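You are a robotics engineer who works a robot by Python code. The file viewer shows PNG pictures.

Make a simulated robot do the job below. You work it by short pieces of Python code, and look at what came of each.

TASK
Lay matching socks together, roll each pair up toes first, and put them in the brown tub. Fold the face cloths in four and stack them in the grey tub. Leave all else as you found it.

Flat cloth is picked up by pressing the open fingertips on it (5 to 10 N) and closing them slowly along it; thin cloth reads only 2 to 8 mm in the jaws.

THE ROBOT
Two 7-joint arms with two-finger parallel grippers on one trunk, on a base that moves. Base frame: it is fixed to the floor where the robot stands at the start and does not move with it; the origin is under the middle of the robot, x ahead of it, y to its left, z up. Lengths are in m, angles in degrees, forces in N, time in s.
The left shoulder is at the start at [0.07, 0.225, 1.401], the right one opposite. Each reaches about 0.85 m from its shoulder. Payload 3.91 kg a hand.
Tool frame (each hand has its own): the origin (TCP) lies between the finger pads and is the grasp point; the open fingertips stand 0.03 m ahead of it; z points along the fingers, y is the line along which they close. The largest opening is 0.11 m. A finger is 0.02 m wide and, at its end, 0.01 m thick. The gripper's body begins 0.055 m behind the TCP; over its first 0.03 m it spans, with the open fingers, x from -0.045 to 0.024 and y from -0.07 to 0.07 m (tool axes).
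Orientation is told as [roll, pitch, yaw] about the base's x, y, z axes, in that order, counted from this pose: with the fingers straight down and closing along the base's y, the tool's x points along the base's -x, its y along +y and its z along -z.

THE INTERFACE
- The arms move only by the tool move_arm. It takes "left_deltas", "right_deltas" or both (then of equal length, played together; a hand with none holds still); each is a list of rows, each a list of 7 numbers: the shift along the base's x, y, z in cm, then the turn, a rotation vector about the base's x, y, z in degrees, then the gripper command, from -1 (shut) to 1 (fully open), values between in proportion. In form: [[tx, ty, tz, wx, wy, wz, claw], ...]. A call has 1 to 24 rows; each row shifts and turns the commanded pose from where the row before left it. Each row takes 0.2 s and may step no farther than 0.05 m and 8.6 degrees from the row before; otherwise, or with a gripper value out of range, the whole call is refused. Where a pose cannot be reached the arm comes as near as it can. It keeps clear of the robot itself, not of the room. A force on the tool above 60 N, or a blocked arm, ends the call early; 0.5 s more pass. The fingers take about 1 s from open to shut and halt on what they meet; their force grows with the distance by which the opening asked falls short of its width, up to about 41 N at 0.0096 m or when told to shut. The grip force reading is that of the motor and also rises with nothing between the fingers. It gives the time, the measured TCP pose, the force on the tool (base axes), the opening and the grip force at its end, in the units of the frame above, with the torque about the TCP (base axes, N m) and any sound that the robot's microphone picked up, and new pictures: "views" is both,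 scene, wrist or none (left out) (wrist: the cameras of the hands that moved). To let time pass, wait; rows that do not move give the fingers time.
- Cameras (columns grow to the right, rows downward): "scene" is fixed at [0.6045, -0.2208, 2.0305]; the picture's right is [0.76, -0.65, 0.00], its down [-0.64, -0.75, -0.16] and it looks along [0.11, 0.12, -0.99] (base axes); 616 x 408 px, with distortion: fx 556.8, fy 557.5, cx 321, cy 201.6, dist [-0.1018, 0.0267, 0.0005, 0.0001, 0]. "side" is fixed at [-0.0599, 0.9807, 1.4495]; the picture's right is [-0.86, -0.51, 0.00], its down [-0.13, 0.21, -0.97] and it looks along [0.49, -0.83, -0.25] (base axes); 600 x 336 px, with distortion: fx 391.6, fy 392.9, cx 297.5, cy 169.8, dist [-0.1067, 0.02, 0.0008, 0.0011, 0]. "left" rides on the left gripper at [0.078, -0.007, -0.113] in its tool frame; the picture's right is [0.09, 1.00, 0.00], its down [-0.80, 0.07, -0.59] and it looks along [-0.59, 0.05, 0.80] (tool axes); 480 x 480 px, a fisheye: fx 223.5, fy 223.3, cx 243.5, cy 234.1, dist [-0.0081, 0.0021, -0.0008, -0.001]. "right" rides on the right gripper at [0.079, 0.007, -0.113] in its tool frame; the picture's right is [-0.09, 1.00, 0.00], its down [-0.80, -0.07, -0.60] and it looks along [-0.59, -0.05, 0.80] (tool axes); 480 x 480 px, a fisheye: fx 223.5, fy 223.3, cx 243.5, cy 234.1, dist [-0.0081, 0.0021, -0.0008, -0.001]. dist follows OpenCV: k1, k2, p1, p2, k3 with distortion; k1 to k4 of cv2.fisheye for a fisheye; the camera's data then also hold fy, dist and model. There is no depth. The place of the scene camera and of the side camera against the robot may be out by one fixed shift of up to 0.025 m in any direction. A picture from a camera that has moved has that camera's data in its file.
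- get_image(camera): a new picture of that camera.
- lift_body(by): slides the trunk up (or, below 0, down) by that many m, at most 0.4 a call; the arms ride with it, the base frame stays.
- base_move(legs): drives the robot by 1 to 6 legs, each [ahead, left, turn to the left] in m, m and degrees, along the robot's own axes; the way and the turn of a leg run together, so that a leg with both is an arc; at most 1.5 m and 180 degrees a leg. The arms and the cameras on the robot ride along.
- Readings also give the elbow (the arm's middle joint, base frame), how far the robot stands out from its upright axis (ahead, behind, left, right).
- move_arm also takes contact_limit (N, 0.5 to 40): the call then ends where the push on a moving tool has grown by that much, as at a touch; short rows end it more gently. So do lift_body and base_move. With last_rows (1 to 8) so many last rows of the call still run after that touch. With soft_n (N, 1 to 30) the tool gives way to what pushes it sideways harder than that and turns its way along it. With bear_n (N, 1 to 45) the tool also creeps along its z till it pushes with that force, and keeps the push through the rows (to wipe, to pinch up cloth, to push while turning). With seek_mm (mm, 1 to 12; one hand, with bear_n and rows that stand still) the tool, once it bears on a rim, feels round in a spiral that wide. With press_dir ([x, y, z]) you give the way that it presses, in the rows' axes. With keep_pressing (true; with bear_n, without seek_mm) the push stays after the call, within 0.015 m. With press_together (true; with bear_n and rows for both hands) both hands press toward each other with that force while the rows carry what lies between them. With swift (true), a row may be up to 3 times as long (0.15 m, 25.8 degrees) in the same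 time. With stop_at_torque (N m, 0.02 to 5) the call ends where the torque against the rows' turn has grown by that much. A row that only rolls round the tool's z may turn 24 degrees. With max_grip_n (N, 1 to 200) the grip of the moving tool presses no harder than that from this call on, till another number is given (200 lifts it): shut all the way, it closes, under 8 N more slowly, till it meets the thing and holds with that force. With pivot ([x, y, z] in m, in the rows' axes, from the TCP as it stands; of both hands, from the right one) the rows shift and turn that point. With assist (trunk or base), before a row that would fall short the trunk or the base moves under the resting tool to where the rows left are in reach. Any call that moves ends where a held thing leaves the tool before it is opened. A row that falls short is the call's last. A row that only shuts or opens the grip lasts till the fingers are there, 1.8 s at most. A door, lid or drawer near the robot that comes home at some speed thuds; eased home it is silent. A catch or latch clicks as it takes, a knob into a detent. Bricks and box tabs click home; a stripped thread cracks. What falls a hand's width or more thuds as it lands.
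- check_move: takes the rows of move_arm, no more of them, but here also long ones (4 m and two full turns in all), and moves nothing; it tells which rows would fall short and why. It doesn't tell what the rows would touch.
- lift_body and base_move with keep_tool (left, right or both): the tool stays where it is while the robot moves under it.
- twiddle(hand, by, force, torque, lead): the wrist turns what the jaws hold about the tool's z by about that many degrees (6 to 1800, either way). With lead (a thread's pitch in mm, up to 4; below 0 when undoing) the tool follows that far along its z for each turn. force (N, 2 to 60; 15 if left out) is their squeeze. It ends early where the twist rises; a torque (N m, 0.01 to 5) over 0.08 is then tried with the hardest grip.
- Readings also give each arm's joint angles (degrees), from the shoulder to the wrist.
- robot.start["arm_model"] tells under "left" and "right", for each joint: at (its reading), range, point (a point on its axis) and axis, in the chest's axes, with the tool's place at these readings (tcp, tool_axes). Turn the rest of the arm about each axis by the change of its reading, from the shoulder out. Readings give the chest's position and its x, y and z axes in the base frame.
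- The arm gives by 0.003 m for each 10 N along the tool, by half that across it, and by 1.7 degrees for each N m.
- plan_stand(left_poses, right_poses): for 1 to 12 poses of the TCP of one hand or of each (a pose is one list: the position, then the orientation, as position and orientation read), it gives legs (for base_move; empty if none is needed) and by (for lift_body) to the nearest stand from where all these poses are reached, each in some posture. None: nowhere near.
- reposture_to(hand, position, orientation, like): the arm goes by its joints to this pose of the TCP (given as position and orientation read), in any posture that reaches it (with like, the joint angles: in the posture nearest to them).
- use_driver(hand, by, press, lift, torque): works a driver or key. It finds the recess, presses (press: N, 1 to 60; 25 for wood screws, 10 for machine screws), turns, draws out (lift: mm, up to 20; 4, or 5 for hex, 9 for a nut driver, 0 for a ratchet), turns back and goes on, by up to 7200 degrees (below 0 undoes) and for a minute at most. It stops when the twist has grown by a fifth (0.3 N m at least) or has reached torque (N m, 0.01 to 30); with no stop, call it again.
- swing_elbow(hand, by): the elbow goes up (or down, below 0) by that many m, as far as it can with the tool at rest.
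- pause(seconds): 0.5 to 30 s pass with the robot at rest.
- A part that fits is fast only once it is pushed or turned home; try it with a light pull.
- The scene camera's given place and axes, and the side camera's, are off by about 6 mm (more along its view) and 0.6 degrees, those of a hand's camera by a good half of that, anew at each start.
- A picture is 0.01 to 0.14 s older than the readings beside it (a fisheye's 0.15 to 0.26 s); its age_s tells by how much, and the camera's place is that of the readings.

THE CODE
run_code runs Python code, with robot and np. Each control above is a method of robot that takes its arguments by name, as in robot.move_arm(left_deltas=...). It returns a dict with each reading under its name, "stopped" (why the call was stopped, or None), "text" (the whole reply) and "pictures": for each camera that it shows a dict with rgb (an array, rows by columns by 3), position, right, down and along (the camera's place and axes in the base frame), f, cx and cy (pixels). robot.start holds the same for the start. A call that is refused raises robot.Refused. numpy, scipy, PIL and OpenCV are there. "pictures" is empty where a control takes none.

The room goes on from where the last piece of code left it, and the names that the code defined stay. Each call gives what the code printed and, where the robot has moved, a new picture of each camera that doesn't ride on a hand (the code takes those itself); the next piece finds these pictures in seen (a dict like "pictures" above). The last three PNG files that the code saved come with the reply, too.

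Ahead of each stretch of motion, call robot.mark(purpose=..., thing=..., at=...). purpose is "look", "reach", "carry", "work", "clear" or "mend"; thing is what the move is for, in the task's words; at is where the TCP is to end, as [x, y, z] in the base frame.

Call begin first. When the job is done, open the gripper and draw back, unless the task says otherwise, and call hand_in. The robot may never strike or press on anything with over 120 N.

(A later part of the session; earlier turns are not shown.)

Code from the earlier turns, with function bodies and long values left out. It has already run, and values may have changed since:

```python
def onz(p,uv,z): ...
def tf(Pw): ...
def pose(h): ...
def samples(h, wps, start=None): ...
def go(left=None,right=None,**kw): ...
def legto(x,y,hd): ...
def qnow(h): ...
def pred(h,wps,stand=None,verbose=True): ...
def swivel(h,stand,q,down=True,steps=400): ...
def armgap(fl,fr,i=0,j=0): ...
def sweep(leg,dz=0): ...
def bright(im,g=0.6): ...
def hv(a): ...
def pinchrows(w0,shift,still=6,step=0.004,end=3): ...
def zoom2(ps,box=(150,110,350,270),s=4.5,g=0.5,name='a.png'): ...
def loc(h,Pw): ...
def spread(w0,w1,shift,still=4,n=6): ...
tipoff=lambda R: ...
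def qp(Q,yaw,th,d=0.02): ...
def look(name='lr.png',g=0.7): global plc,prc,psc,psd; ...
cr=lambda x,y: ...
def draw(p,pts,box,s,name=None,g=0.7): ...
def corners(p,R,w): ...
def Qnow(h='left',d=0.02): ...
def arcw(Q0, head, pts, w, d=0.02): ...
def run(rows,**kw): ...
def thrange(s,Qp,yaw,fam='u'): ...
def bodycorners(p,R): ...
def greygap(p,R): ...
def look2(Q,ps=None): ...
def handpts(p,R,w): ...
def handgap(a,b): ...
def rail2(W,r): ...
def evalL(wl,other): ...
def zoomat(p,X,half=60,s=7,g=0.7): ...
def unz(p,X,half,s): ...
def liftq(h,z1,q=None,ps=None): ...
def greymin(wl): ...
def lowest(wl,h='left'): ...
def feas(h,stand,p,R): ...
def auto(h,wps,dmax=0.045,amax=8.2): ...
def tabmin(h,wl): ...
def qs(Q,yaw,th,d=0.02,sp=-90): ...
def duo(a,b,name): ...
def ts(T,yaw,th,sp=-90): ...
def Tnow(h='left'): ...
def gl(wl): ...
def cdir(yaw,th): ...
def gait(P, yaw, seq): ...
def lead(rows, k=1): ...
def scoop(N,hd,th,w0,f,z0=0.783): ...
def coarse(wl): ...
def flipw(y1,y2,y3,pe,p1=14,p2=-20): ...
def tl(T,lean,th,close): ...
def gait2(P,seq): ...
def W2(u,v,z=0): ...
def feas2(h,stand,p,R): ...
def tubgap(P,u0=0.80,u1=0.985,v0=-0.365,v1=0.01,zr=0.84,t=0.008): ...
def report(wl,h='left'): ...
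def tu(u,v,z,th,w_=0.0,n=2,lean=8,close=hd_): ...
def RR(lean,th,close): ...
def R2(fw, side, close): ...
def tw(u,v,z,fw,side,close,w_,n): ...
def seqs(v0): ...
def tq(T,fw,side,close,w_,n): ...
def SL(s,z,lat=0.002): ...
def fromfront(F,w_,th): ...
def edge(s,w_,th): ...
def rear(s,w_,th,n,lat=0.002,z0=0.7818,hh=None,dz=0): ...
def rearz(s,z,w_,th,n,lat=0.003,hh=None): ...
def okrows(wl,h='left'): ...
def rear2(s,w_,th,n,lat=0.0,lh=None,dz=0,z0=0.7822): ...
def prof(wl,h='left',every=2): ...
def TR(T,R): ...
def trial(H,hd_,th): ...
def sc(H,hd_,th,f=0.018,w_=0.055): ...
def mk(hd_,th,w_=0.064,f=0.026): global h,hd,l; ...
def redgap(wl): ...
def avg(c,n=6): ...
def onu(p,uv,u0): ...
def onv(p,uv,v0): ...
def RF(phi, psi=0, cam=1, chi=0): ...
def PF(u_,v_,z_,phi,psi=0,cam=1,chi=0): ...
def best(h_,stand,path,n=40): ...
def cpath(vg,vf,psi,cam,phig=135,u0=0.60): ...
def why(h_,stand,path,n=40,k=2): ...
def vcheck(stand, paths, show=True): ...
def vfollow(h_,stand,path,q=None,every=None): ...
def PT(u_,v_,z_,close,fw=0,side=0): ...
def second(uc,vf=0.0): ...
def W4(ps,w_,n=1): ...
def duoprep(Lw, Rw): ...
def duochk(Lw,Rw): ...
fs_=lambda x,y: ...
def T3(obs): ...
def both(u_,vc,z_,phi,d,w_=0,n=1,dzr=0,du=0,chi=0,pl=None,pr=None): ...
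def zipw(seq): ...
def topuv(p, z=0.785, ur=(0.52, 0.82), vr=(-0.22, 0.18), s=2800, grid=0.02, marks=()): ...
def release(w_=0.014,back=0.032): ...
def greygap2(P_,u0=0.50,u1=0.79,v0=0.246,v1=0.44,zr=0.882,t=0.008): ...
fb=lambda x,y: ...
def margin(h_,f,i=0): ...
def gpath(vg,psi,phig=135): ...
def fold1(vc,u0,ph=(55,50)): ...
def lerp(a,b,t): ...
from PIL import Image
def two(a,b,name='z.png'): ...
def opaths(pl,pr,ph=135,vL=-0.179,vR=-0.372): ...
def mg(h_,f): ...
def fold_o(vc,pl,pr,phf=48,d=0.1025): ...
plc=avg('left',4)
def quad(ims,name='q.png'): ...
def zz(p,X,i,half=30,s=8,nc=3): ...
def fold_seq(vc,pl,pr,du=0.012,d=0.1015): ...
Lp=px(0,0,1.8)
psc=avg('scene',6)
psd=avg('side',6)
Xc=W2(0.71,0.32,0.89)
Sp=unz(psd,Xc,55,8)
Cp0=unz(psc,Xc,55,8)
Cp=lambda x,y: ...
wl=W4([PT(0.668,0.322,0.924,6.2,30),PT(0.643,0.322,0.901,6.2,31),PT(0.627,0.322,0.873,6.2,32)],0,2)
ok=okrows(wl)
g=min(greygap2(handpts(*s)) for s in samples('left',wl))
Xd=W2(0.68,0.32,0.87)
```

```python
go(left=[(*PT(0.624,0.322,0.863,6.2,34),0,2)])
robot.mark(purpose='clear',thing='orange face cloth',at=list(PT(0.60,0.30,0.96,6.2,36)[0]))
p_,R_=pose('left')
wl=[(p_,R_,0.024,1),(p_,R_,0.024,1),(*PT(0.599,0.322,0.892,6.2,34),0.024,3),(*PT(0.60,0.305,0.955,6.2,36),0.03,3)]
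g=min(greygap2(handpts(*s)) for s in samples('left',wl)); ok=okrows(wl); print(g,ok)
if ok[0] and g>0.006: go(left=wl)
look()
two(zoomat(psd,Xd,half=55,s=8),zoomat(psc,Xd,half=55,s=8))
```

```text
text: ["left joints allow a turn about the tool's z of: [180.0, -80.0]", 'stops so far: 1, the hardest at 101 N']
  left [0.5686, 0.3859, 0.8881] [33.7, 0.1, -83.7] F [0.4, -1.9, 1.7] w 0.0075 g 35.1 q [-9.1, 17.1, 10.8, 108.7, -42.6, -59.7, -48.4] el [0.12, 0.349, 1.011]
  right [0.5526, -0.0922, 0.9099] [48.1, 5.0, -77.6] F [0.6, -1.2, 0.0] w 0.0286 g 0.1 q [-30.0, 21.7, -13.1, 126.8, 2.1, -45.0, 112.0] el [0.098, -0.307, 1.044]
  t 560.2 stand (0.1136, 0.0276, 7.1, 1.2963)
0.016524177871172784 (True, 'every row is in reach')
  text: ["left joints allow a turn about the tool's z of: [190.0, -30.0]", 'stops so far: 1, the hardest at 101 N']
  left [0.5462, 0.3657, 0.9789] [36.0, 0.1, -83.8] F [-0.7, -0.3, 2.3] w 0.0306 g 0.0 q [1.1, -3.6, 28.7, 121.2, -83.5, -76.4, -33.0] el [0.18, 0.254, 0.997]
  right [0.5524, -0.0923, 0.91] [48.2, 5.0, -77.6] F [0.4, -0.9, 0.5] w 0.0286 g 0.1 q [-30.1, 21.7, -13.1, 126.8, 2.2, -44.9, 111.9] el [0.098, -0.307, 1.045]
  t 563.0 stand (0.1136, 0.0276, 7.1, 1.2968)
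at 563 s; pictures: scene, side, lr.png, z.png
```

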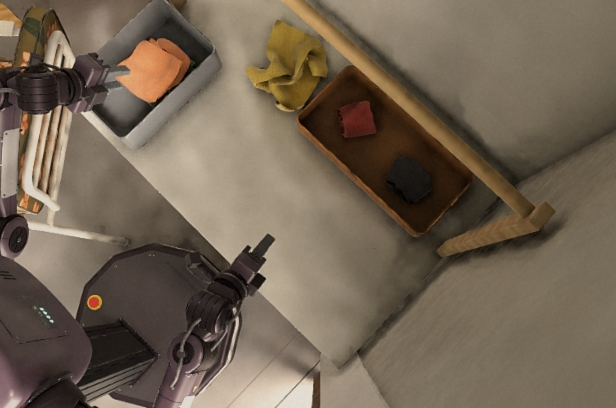

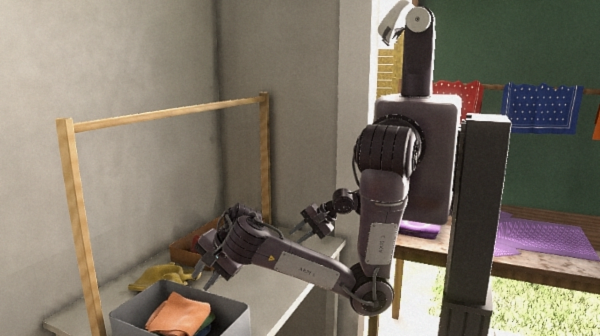

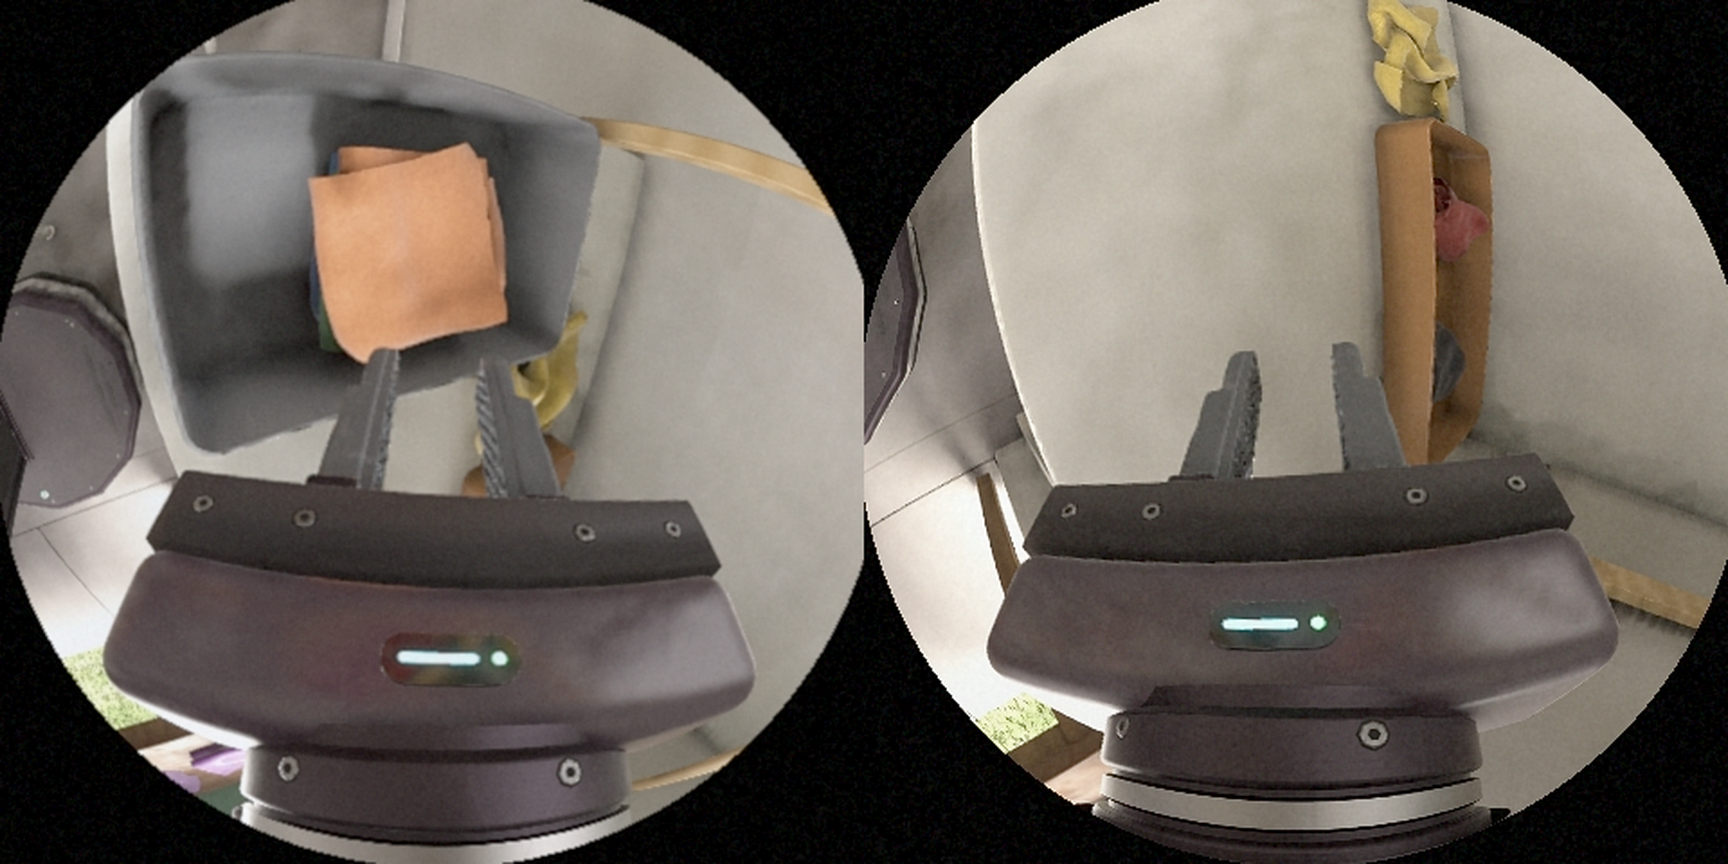

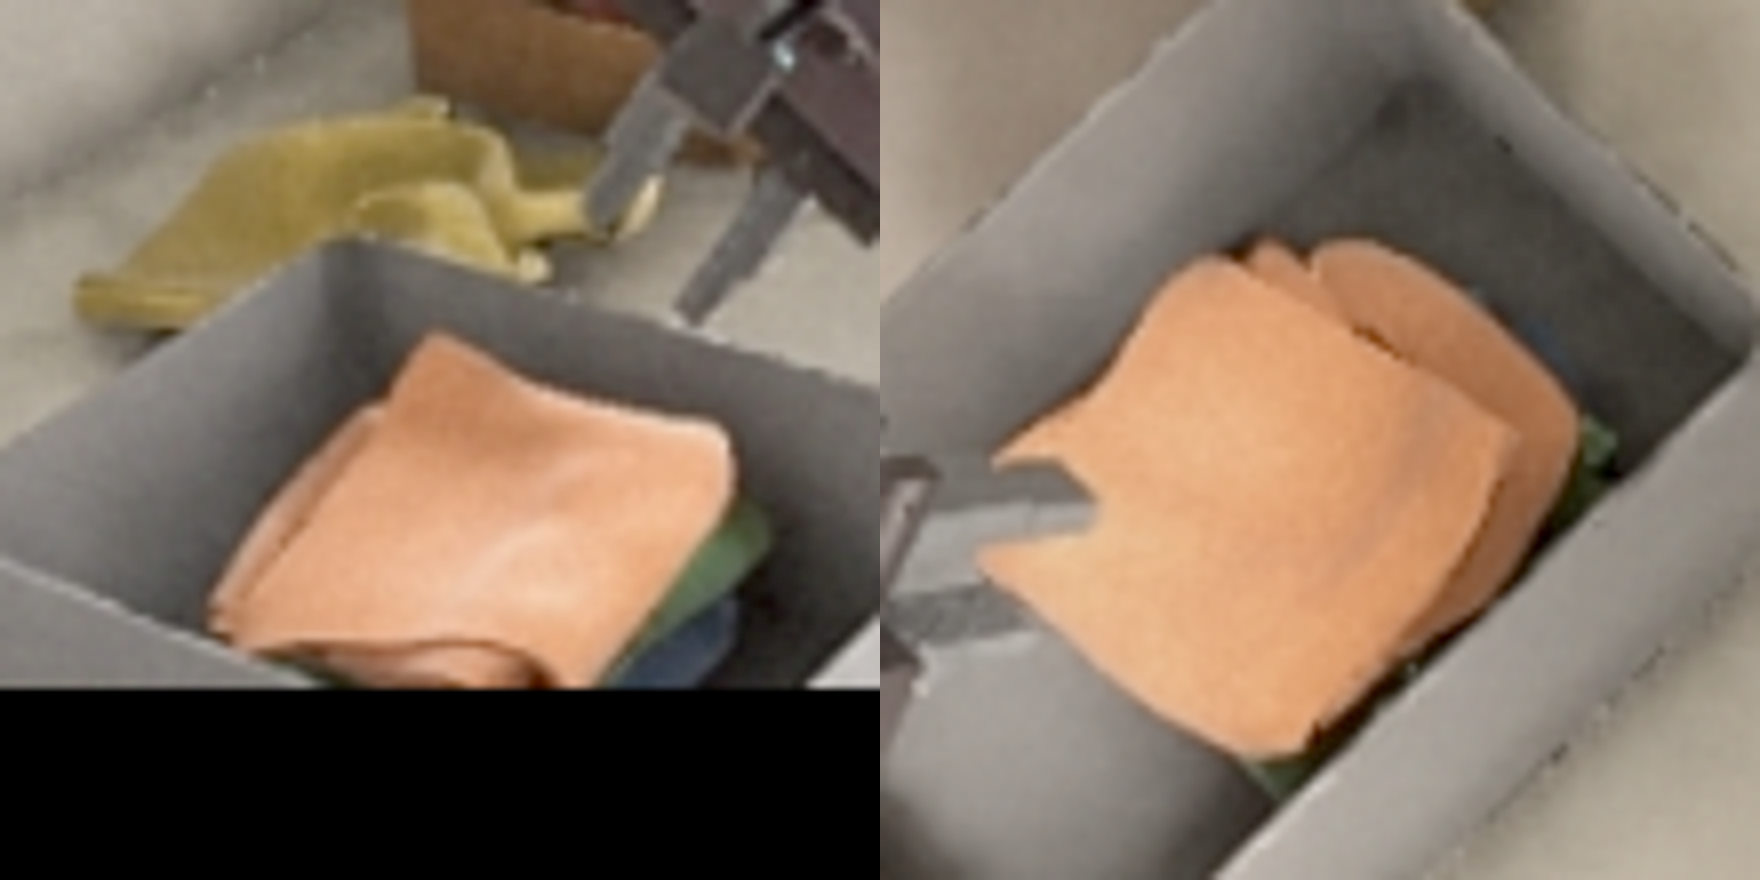

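```python
st=robot.start['pictures']
Image.fromarray(np.asarray(st['scene']['rgb'])).resize((1540,1020),Image.BICUBIC).save('s0.png')
Image.fromarray(np.asarray(st['side']['rgb'])).resize((1500,840),Image.BICUBIC).save('s1.png')
prc=avg('right',8)
two(zoomat(prc,W2(0.88,0.11,0.8),45,10),zoomat(avg('left',8),W2(0.88,0.17,0.8),45,10))
```

```text
at 563 s; pictures: s0.png, s1.png, z.png
```

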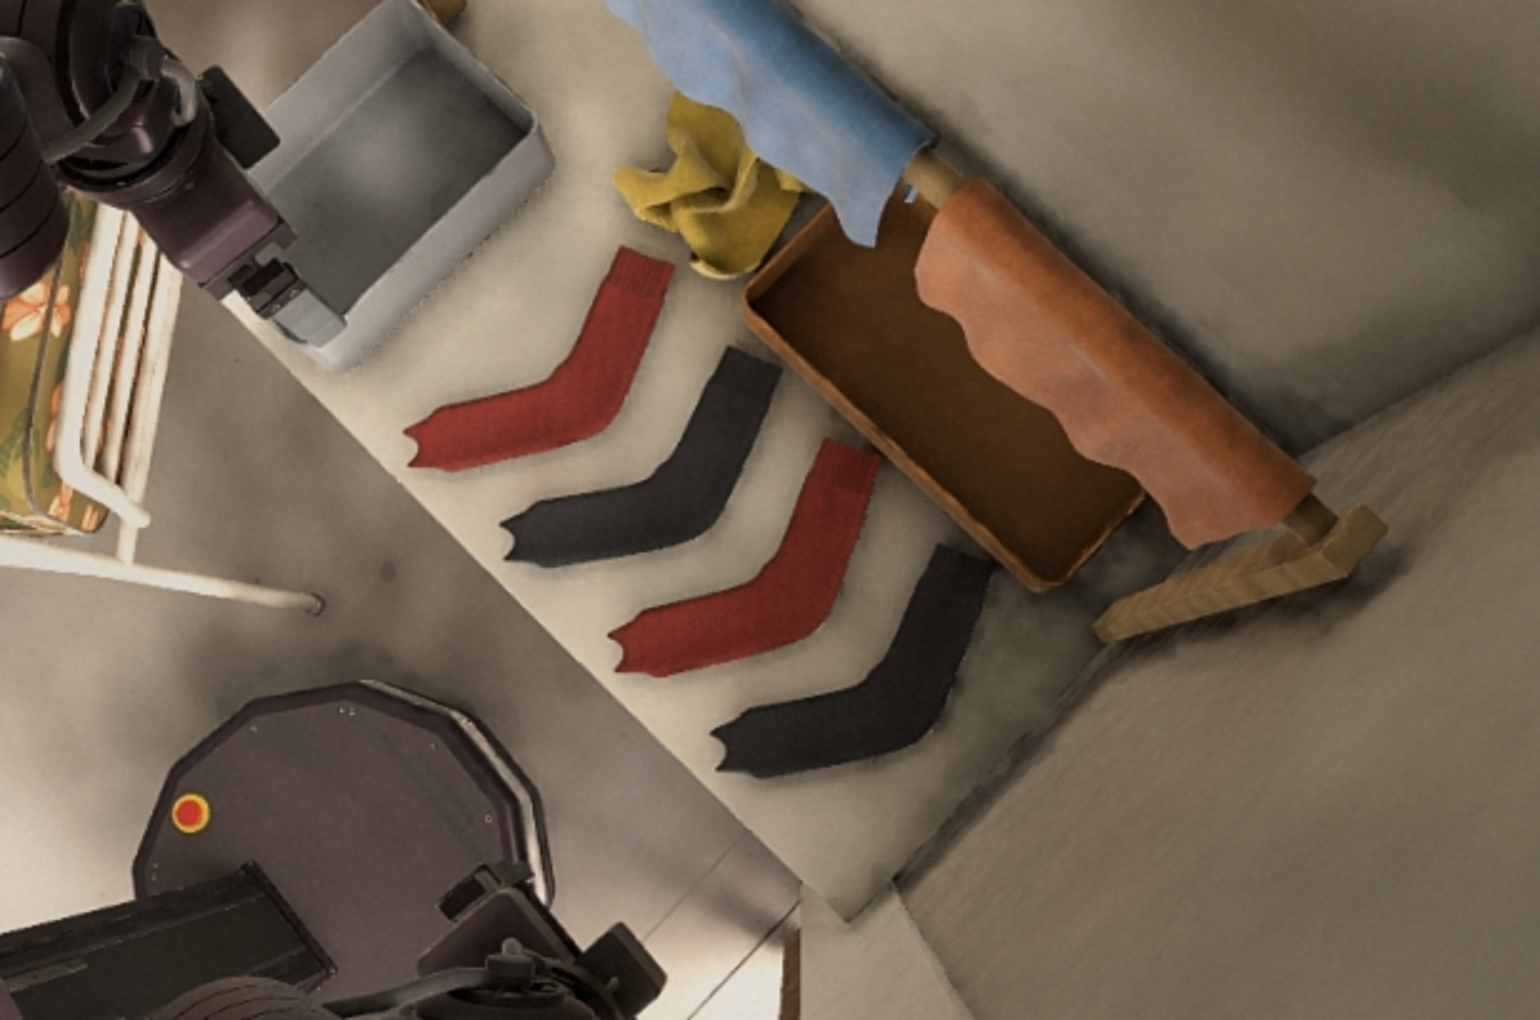

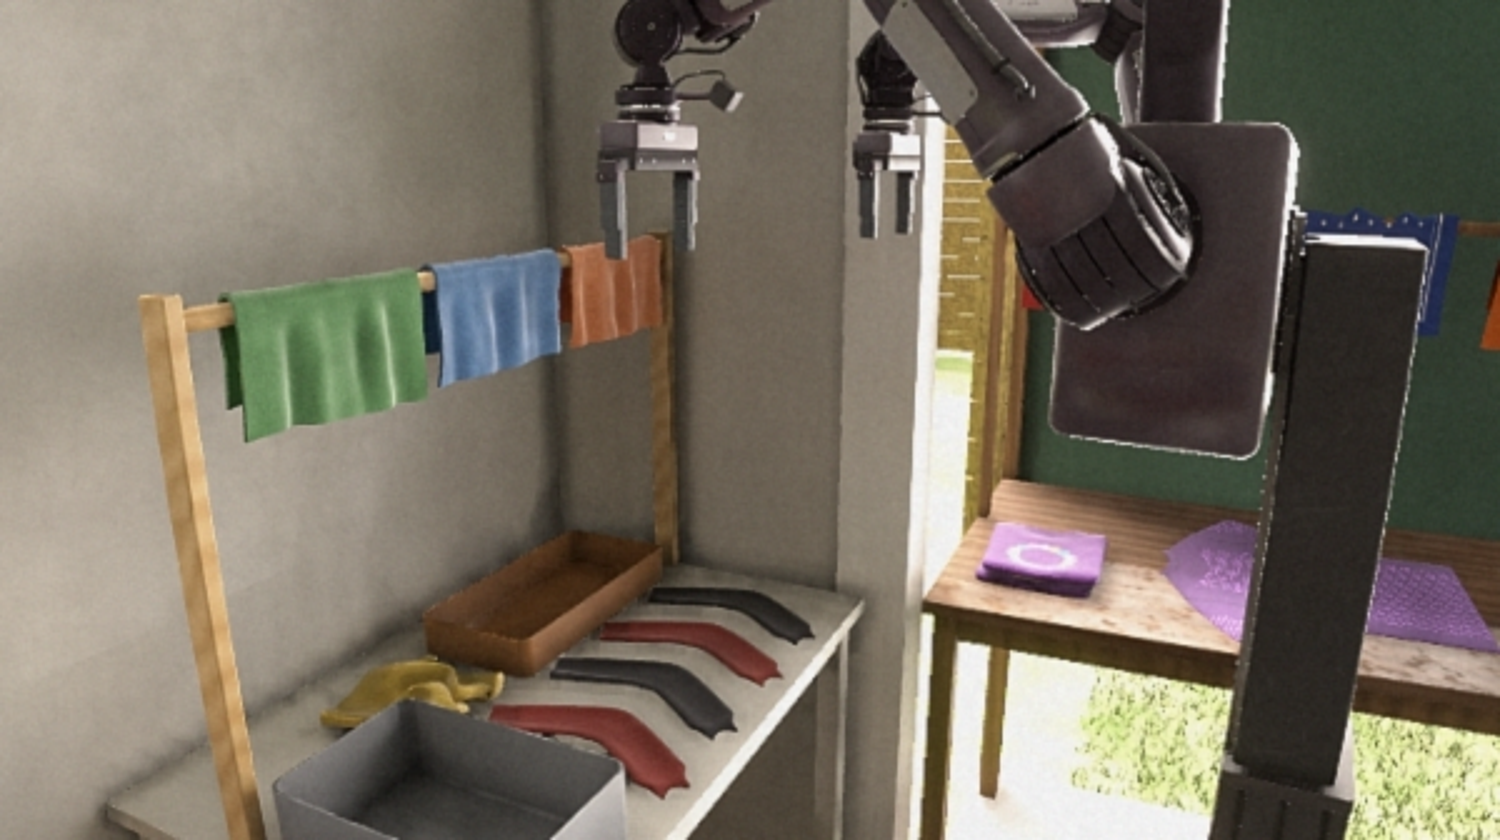

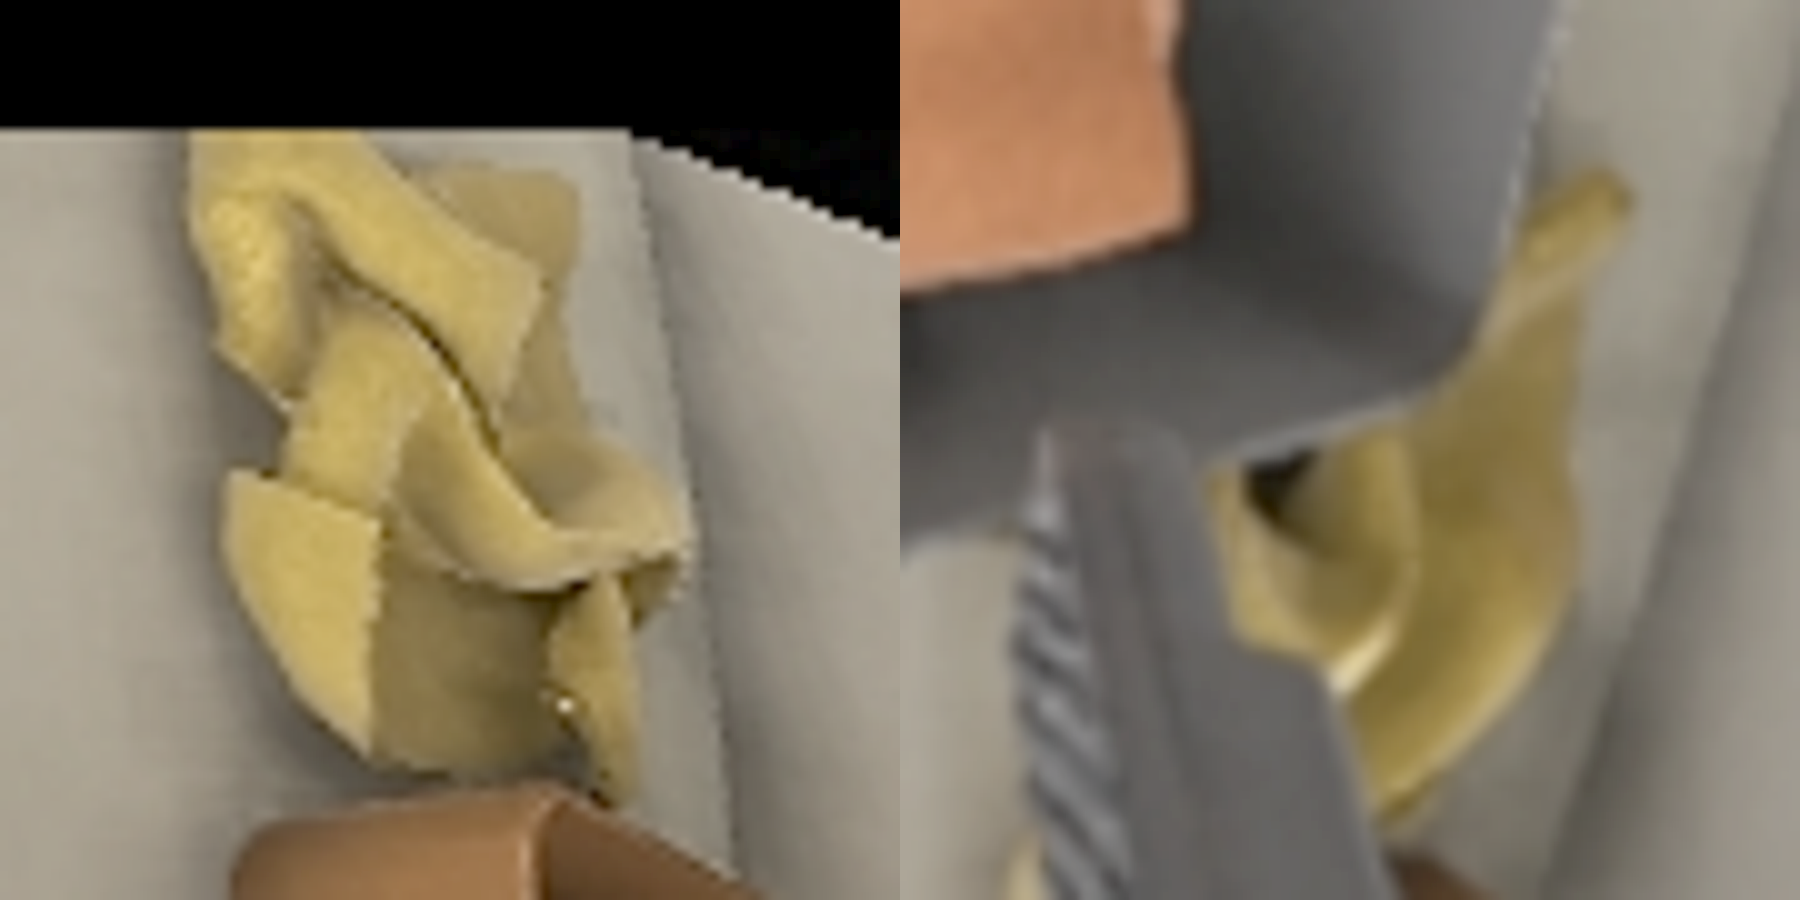

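```python
psc=avg('scene',10); psd=avg('side',10)
XC=W2(0.81,0.07,0.81)
quad([zoomat(prc,XC,30,8),zoomat(psd,XC,30,8),zoomat(psc,XC,30,8),zoomat(st['scene'],W2(0.88,0.11,0.8),60,4),zoomat(psc,W2(0.88,0.11,0.8),60,4),zoomat(st['side'],XC,30,8)])
```

```text
at 563 s; pictures: q.png
```

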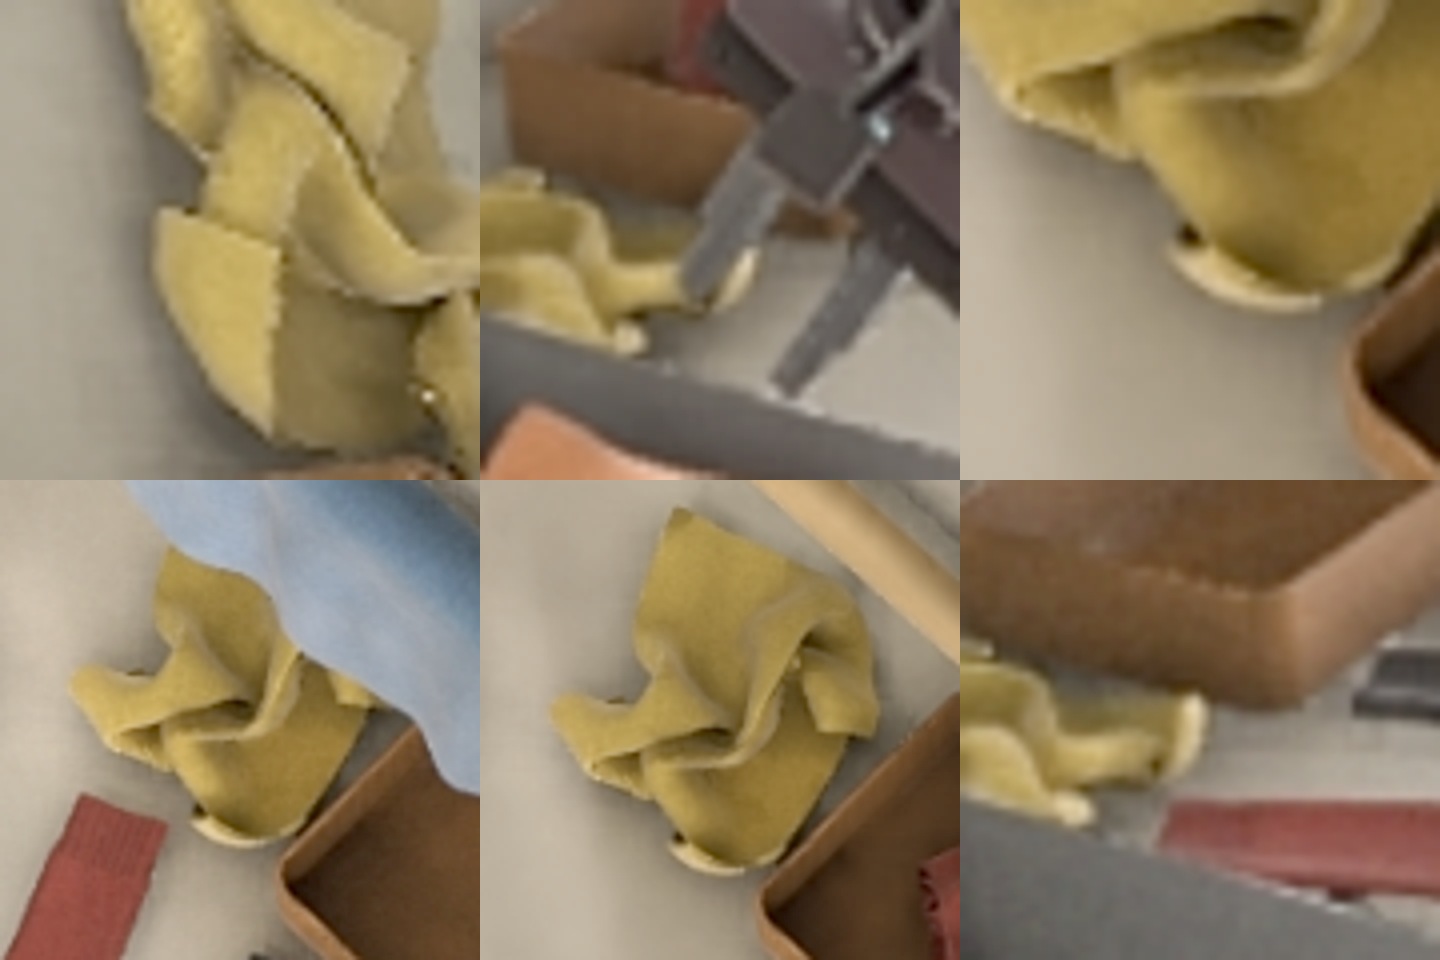

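```python
print('C',T3([(prc,zz(prc,XC,0)(279,250)),(st['side'],zz(st['side'],XC,5)(1188,697)),(psc,zz(psc,XC,2)(1210,272))]))
print('C2',T3([(prc,zz(prc,XC,0)(279,250)),(st['side'],zz(st['side'],XC,5)(1188,697))]))
print('low',T3([(prc,zz(prc,XC,0)(162,209)),(st['side'],zz(st['side'],XC,5)(1170,785)),(psc,zz(psc,XC,2)(1168,250))]))
print('right end',T3([(prc,zz(prc,XC,0)(272,436)),(psc,zz(psc,XC,2)(1385,268))]))
path=[PT(0.66,0.22,0.97,6.2,36,6),PT(0.74,0.12,0.93,6.2,32,6),PT(0.785,0.068,0.865,6.2,28,5)]
wl=auto('left',W4(path,0.04,1)); report(wl); print(margin('left',pred('left',wl,verbose=False)))
```

```text
C (array([0.811 , 0.0655, 0.8175]), [array([0.4, 0.3]), array([2.3, 0.7]), array([ 0.5, -3.3])])
C2 (array([0.8173, 0.0679, 0.8168]), [array([1.7, 0.2]), array([0.3, 0.8])])
low (array([0.8113, 0.0849, 0.7886]), [array([-0.3, -0.4]), array([1.5, 0.2]), array([ 0.8, -1.9])])
right end (array([0.8461, 0.0316, 0.7914]), [array([ 0., -0.]), array([0.1, 0. ])])
pred left err 0.0000 [ 37.   5. -33.  64. -30. -63. -30.] el [0.35 0.3  1.07] {'wall': 0.469, 'rail': 0.125, 'postL': 0.229, 'back': 0.261, 'grey': 0.088, 'brown': 0.069, 'chest': 0.031}
 grey 0.057 tub 0.06 rail 0.138 hand 0.192 low 0.849 rows 9
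check: every row is in reach
2(j5)
at 563 s; pictures: scene, side
```

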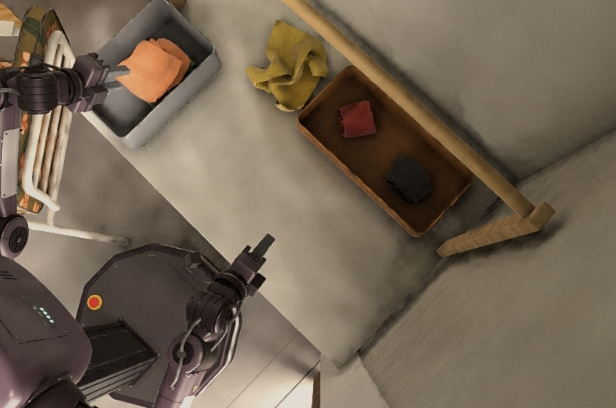

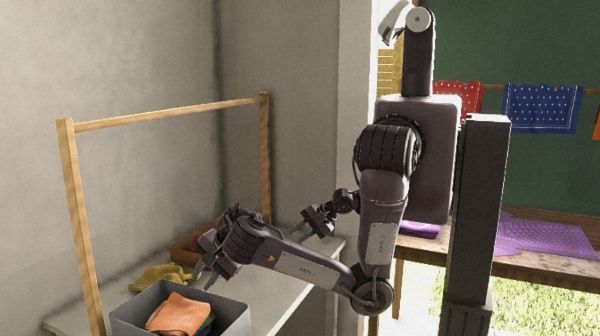

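```python
path=[PT(0.66,0.22,0.965,6.2,36,6),PT(0.745,0.115,0.92,6.2,32,8),PT(0.795,0.062,0.852,6.2,27,10)]
wl=auto('left',W4(path,0.04,2)); ok,_=report(wl)
robot.mark(purpose='reach',thing='yellow cloth, standing corner',at=list(PT(0.812,0.058,0.80,6.2,25,10)[0]))
if okrows(wl)[0]: go(left=wl)
plc=avg('left',10)
Image.fromarray(np.asarray(bright(plc['rgb'],0.75)).astype(np.uint8)).resize((1200,1200),Image.BICUBIC).save('l.png')
Image.fromarray(np.asarray(zoomat(plc,W2(0.86,0.13,0.8),95,7)).astype(np.uint8)).save('z.png')
```

```text
pred left err 0.0000 [ 37.   3. -28.  58. -30. -58. -34.] el [0.35 0.29 1.07] {'wall': 0.471, 'rail': 0.126, 'postL': 0.227, 'back': 0.249, 'grey': 0.088, 'brown': 0.055, 'chest': 0.033}
 grey 0.057 tub 0.048 rail 0.138 hand 0.199 low 0.836 rows 10
check: every row is in reach
  text: ["left joints allow a turn about the tool's z of: [240.0, -70.0]", 'stops so far: 1, the hardest at 101 N']
  left [0.7698, 0.1502, 0.8778] [27.1, -8.7, -85.8] F [0.0, -0.2, 2.1] w 0.0405 g 0.1 q [35.9, 2.4, -26.5, 59.9, -28.4, -59.5, -36.6] el [0.345, 0.287, 1.064]
  right [0.553, -0.0934, 0.9097] [48.1, 5.0, -77.6] F [0.8, -1.1, 0.0] w 0.0286 g 0.0 q [-30.3, 21.8, -13.1, 127.0, 2.4, -44.8, 111.8] el [0.097, -0.307, 1.045]
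  t 565.4 stand (0.1136, 0.0276, 7.1, 1.2965)
at 565 s; pictures: scene, side, l.png, z.png
```

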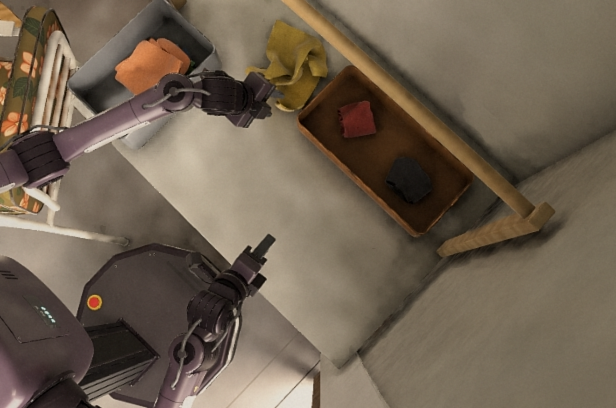

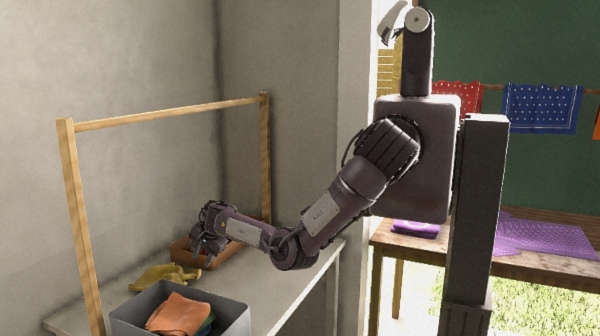

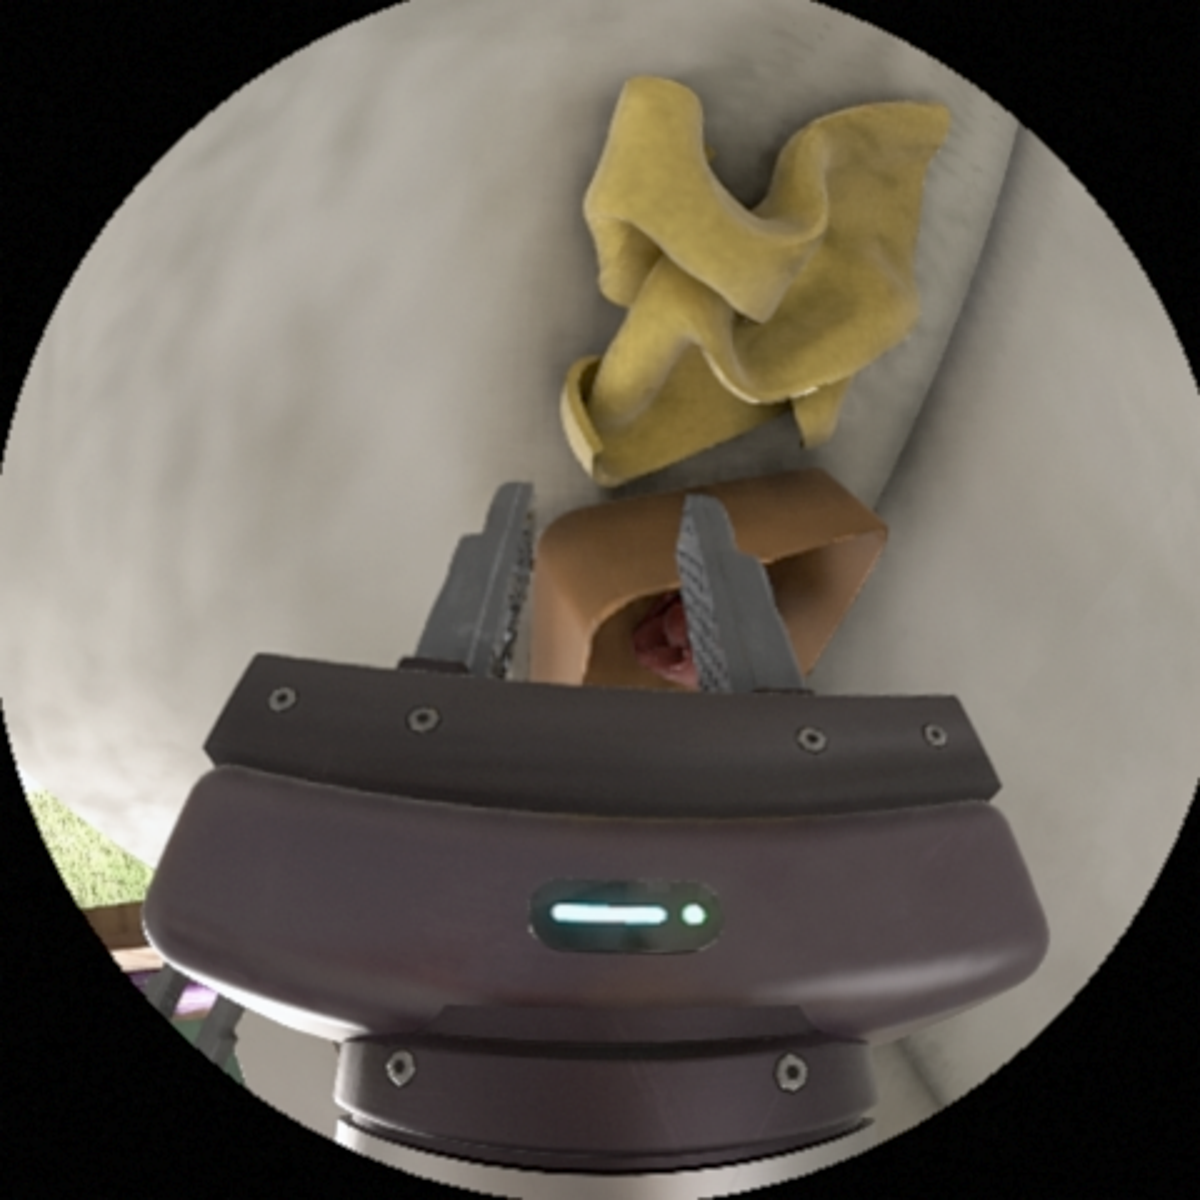

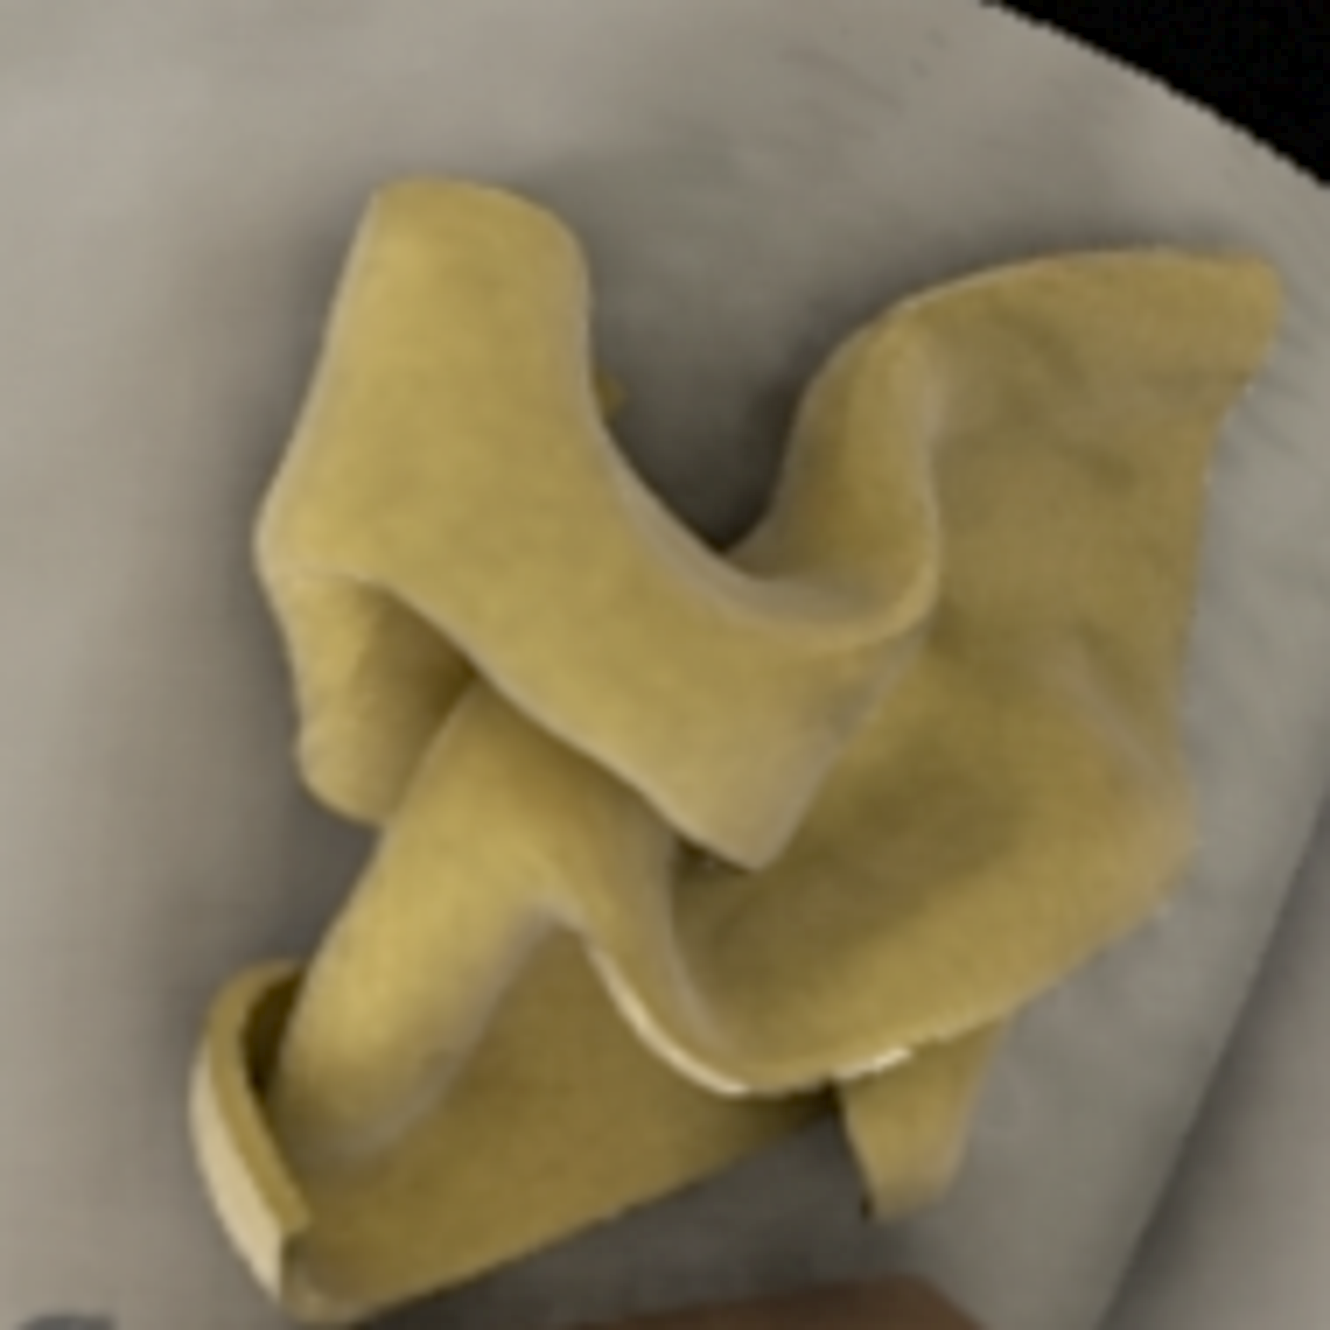

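```python
Yp=unz(plc,W2(0.86,0.13,0.8),95,7)
print('C',T3([(plc,Yp(295,1238)),(prc,zz(prc,XC,0)(279,250)),(st['side'],zz(st['side'],XC,5)(1188,697))]))
print('C hands',T3([(plc,Yp(295,1238)),(prc,zz(prc,XC,0)(279,250))]))
print('low',T3([(plc,Yp(245,975)),(prc,zz(prc,XC,0)(162,209))]))
print('ridge end',tf(onz(plc,Yp(320,1150),0.79)),tf(onz(plc,Yp(340,1040),0.80)),'edge',tf(onz(plc,Yp(330,1318),0.795)))
for fw,side in((15,-5),(20,-10),(20,0),(25,-10)):
    path=[PT(0.808,0.061,0.83,6.2,fw+3,side+4),PT(0.811,0.061,0.795,6.2,fw,side),PT(0.80,0.07,0.88,6.2,fw+8,side),PT(0.76,0.08,1.0,6.2,40,-3),PT(0.70,0.08,1.16,6.2,55,0)]
    wl=auto('left',W4(path,0.024,1)); f=pred('left',wl); print(fw,side,margin('left',f),okrows(wl)[1][:150],round(min(tubgap(handpts(*s)) for s in samples('left',wl)),3))
```

```text
C (array([0.812 , 0.0656, 0.819 ]), [array([ 4.6, -5.1]), array([1.4, 0.3]), array([2. , 0.2])])
C hands (array([0.8063, 0.0633, 0.8205]), [array([-1.1, -1. ]), array([0.7, 0.3])])
low (array([0.8117, 0.0835, 0.7893]), [array([-0.4, -0.4]), array([0.3, 0.2])])
ridge end [[0.8265 0.0553 0.79  ]] [[0.8214 0.0778 0.8   ]] edge [[0.8295 0.0288 0.795 ]]
pred left err 0.3747 [ 126.  -21.   30.    4.   82.  -46. -118.] el [0.38 0.19 1.48] {'wall': 0.432, 'rail': -0.04, 'postL': 0.223, 'back': 0.154, 'grey': 0.092, 'brown': 0.019, 'chest': 0.041}
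15 -5 2(j2) left hand would fall short: row 3 (row 3: the arm is stretched; short by 0.008 m and 1.0 degrees; another posture of the arm reaches the last pose; wi 0.036
pred left err 0.0133 [ 36.  18. -42. 119.   8. -93. -54.] el [0.33 0.36 1.07] {'wall': 0.422, 'rail': 0.066, 'postL': 0.253, 'back': 0.222, 'grey': 0.092, 'brown': 0.014, 'chest': 0.048}
20 -10 6(j2) every row is in reach 0.031
pred left err 0.0000 [ 32.  11. -30. 118. -28. -93. -31.] el [0.32 0.33 1.06] {'wall': 0.454, 'rail': 0.066, 'postL': 0.253, 'back': 0.219, 'grey': 0.087, 'brown': 0.021, 'chest': 0.06}
20 0 14(j2) every row is in reach 0.04
pred left err 0.0000 [ 33.  13. -32. 118. -20. -93. -36.] el [0.32 0.34 1.06] {'wall': 0.422, 'rail': 0.066, 'postL': 0.253, 'back': 0.228, 'grey': 0.092, 'brown': 0.013, 'chest': 0.055}
25 -10 13(j2) every row is in reach 0.031
at 565 s; pictures: scene, side
```

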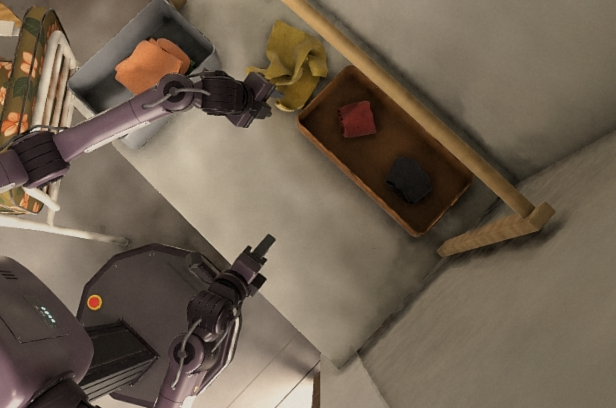

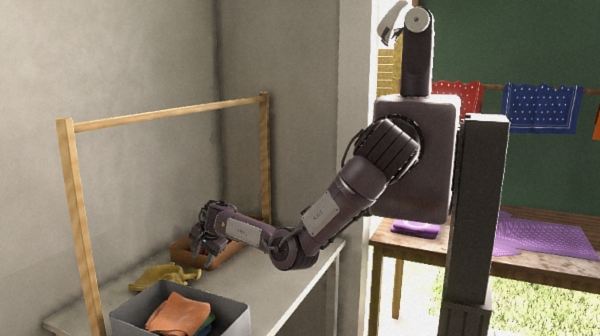

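```python
wl=auto('left',[(*PT(0.805,0.061,0.828,6.2,24,0),0.028,2),(*PT(0.809,0.061,0.796,6.2,23,-5),0.028,3)])
ok=okrows(wl); print(ok)
if ok[0]: go(left=wl)
look(); plcC=plc
two(zoomat(plc,Tnow('left'),50,8),zoomat(prc,Tnow('left'),25,16))
```

```text
(True, 'every row is in reach')
  text: ["left joints allow a turn about the tool's z of: [170.0, -70.0]", 'stops so far: 1, the hardest at 101 N']
  left [0.7868, 0.1446, 0.8233] [23.1, 4.3, -82.9] F [-0.8, -1.4, 1.8] w 0.0286 g 0.1 q [48.6, -6.2, -40.0, 31.2, -15.2, -56.3, -40.0] el [0.392, 0.243, 1.112]
  right [0.5528, -0.0934, 0.9097] [48.1, 5.0, -77.6] F [0.6, -0.6, -0.1] w 0.0286 g 0.1 q [-30.3, 21.8, -13.1, 127.0, 2.3, -44.8, 111.8] el [0.097, -0.307, 1.045]
  t 567.4 stand (0.1136, 0.0276, 7.1, 1.2965)
at 567 s; pictures: scene, side, lr.png, z.png
```

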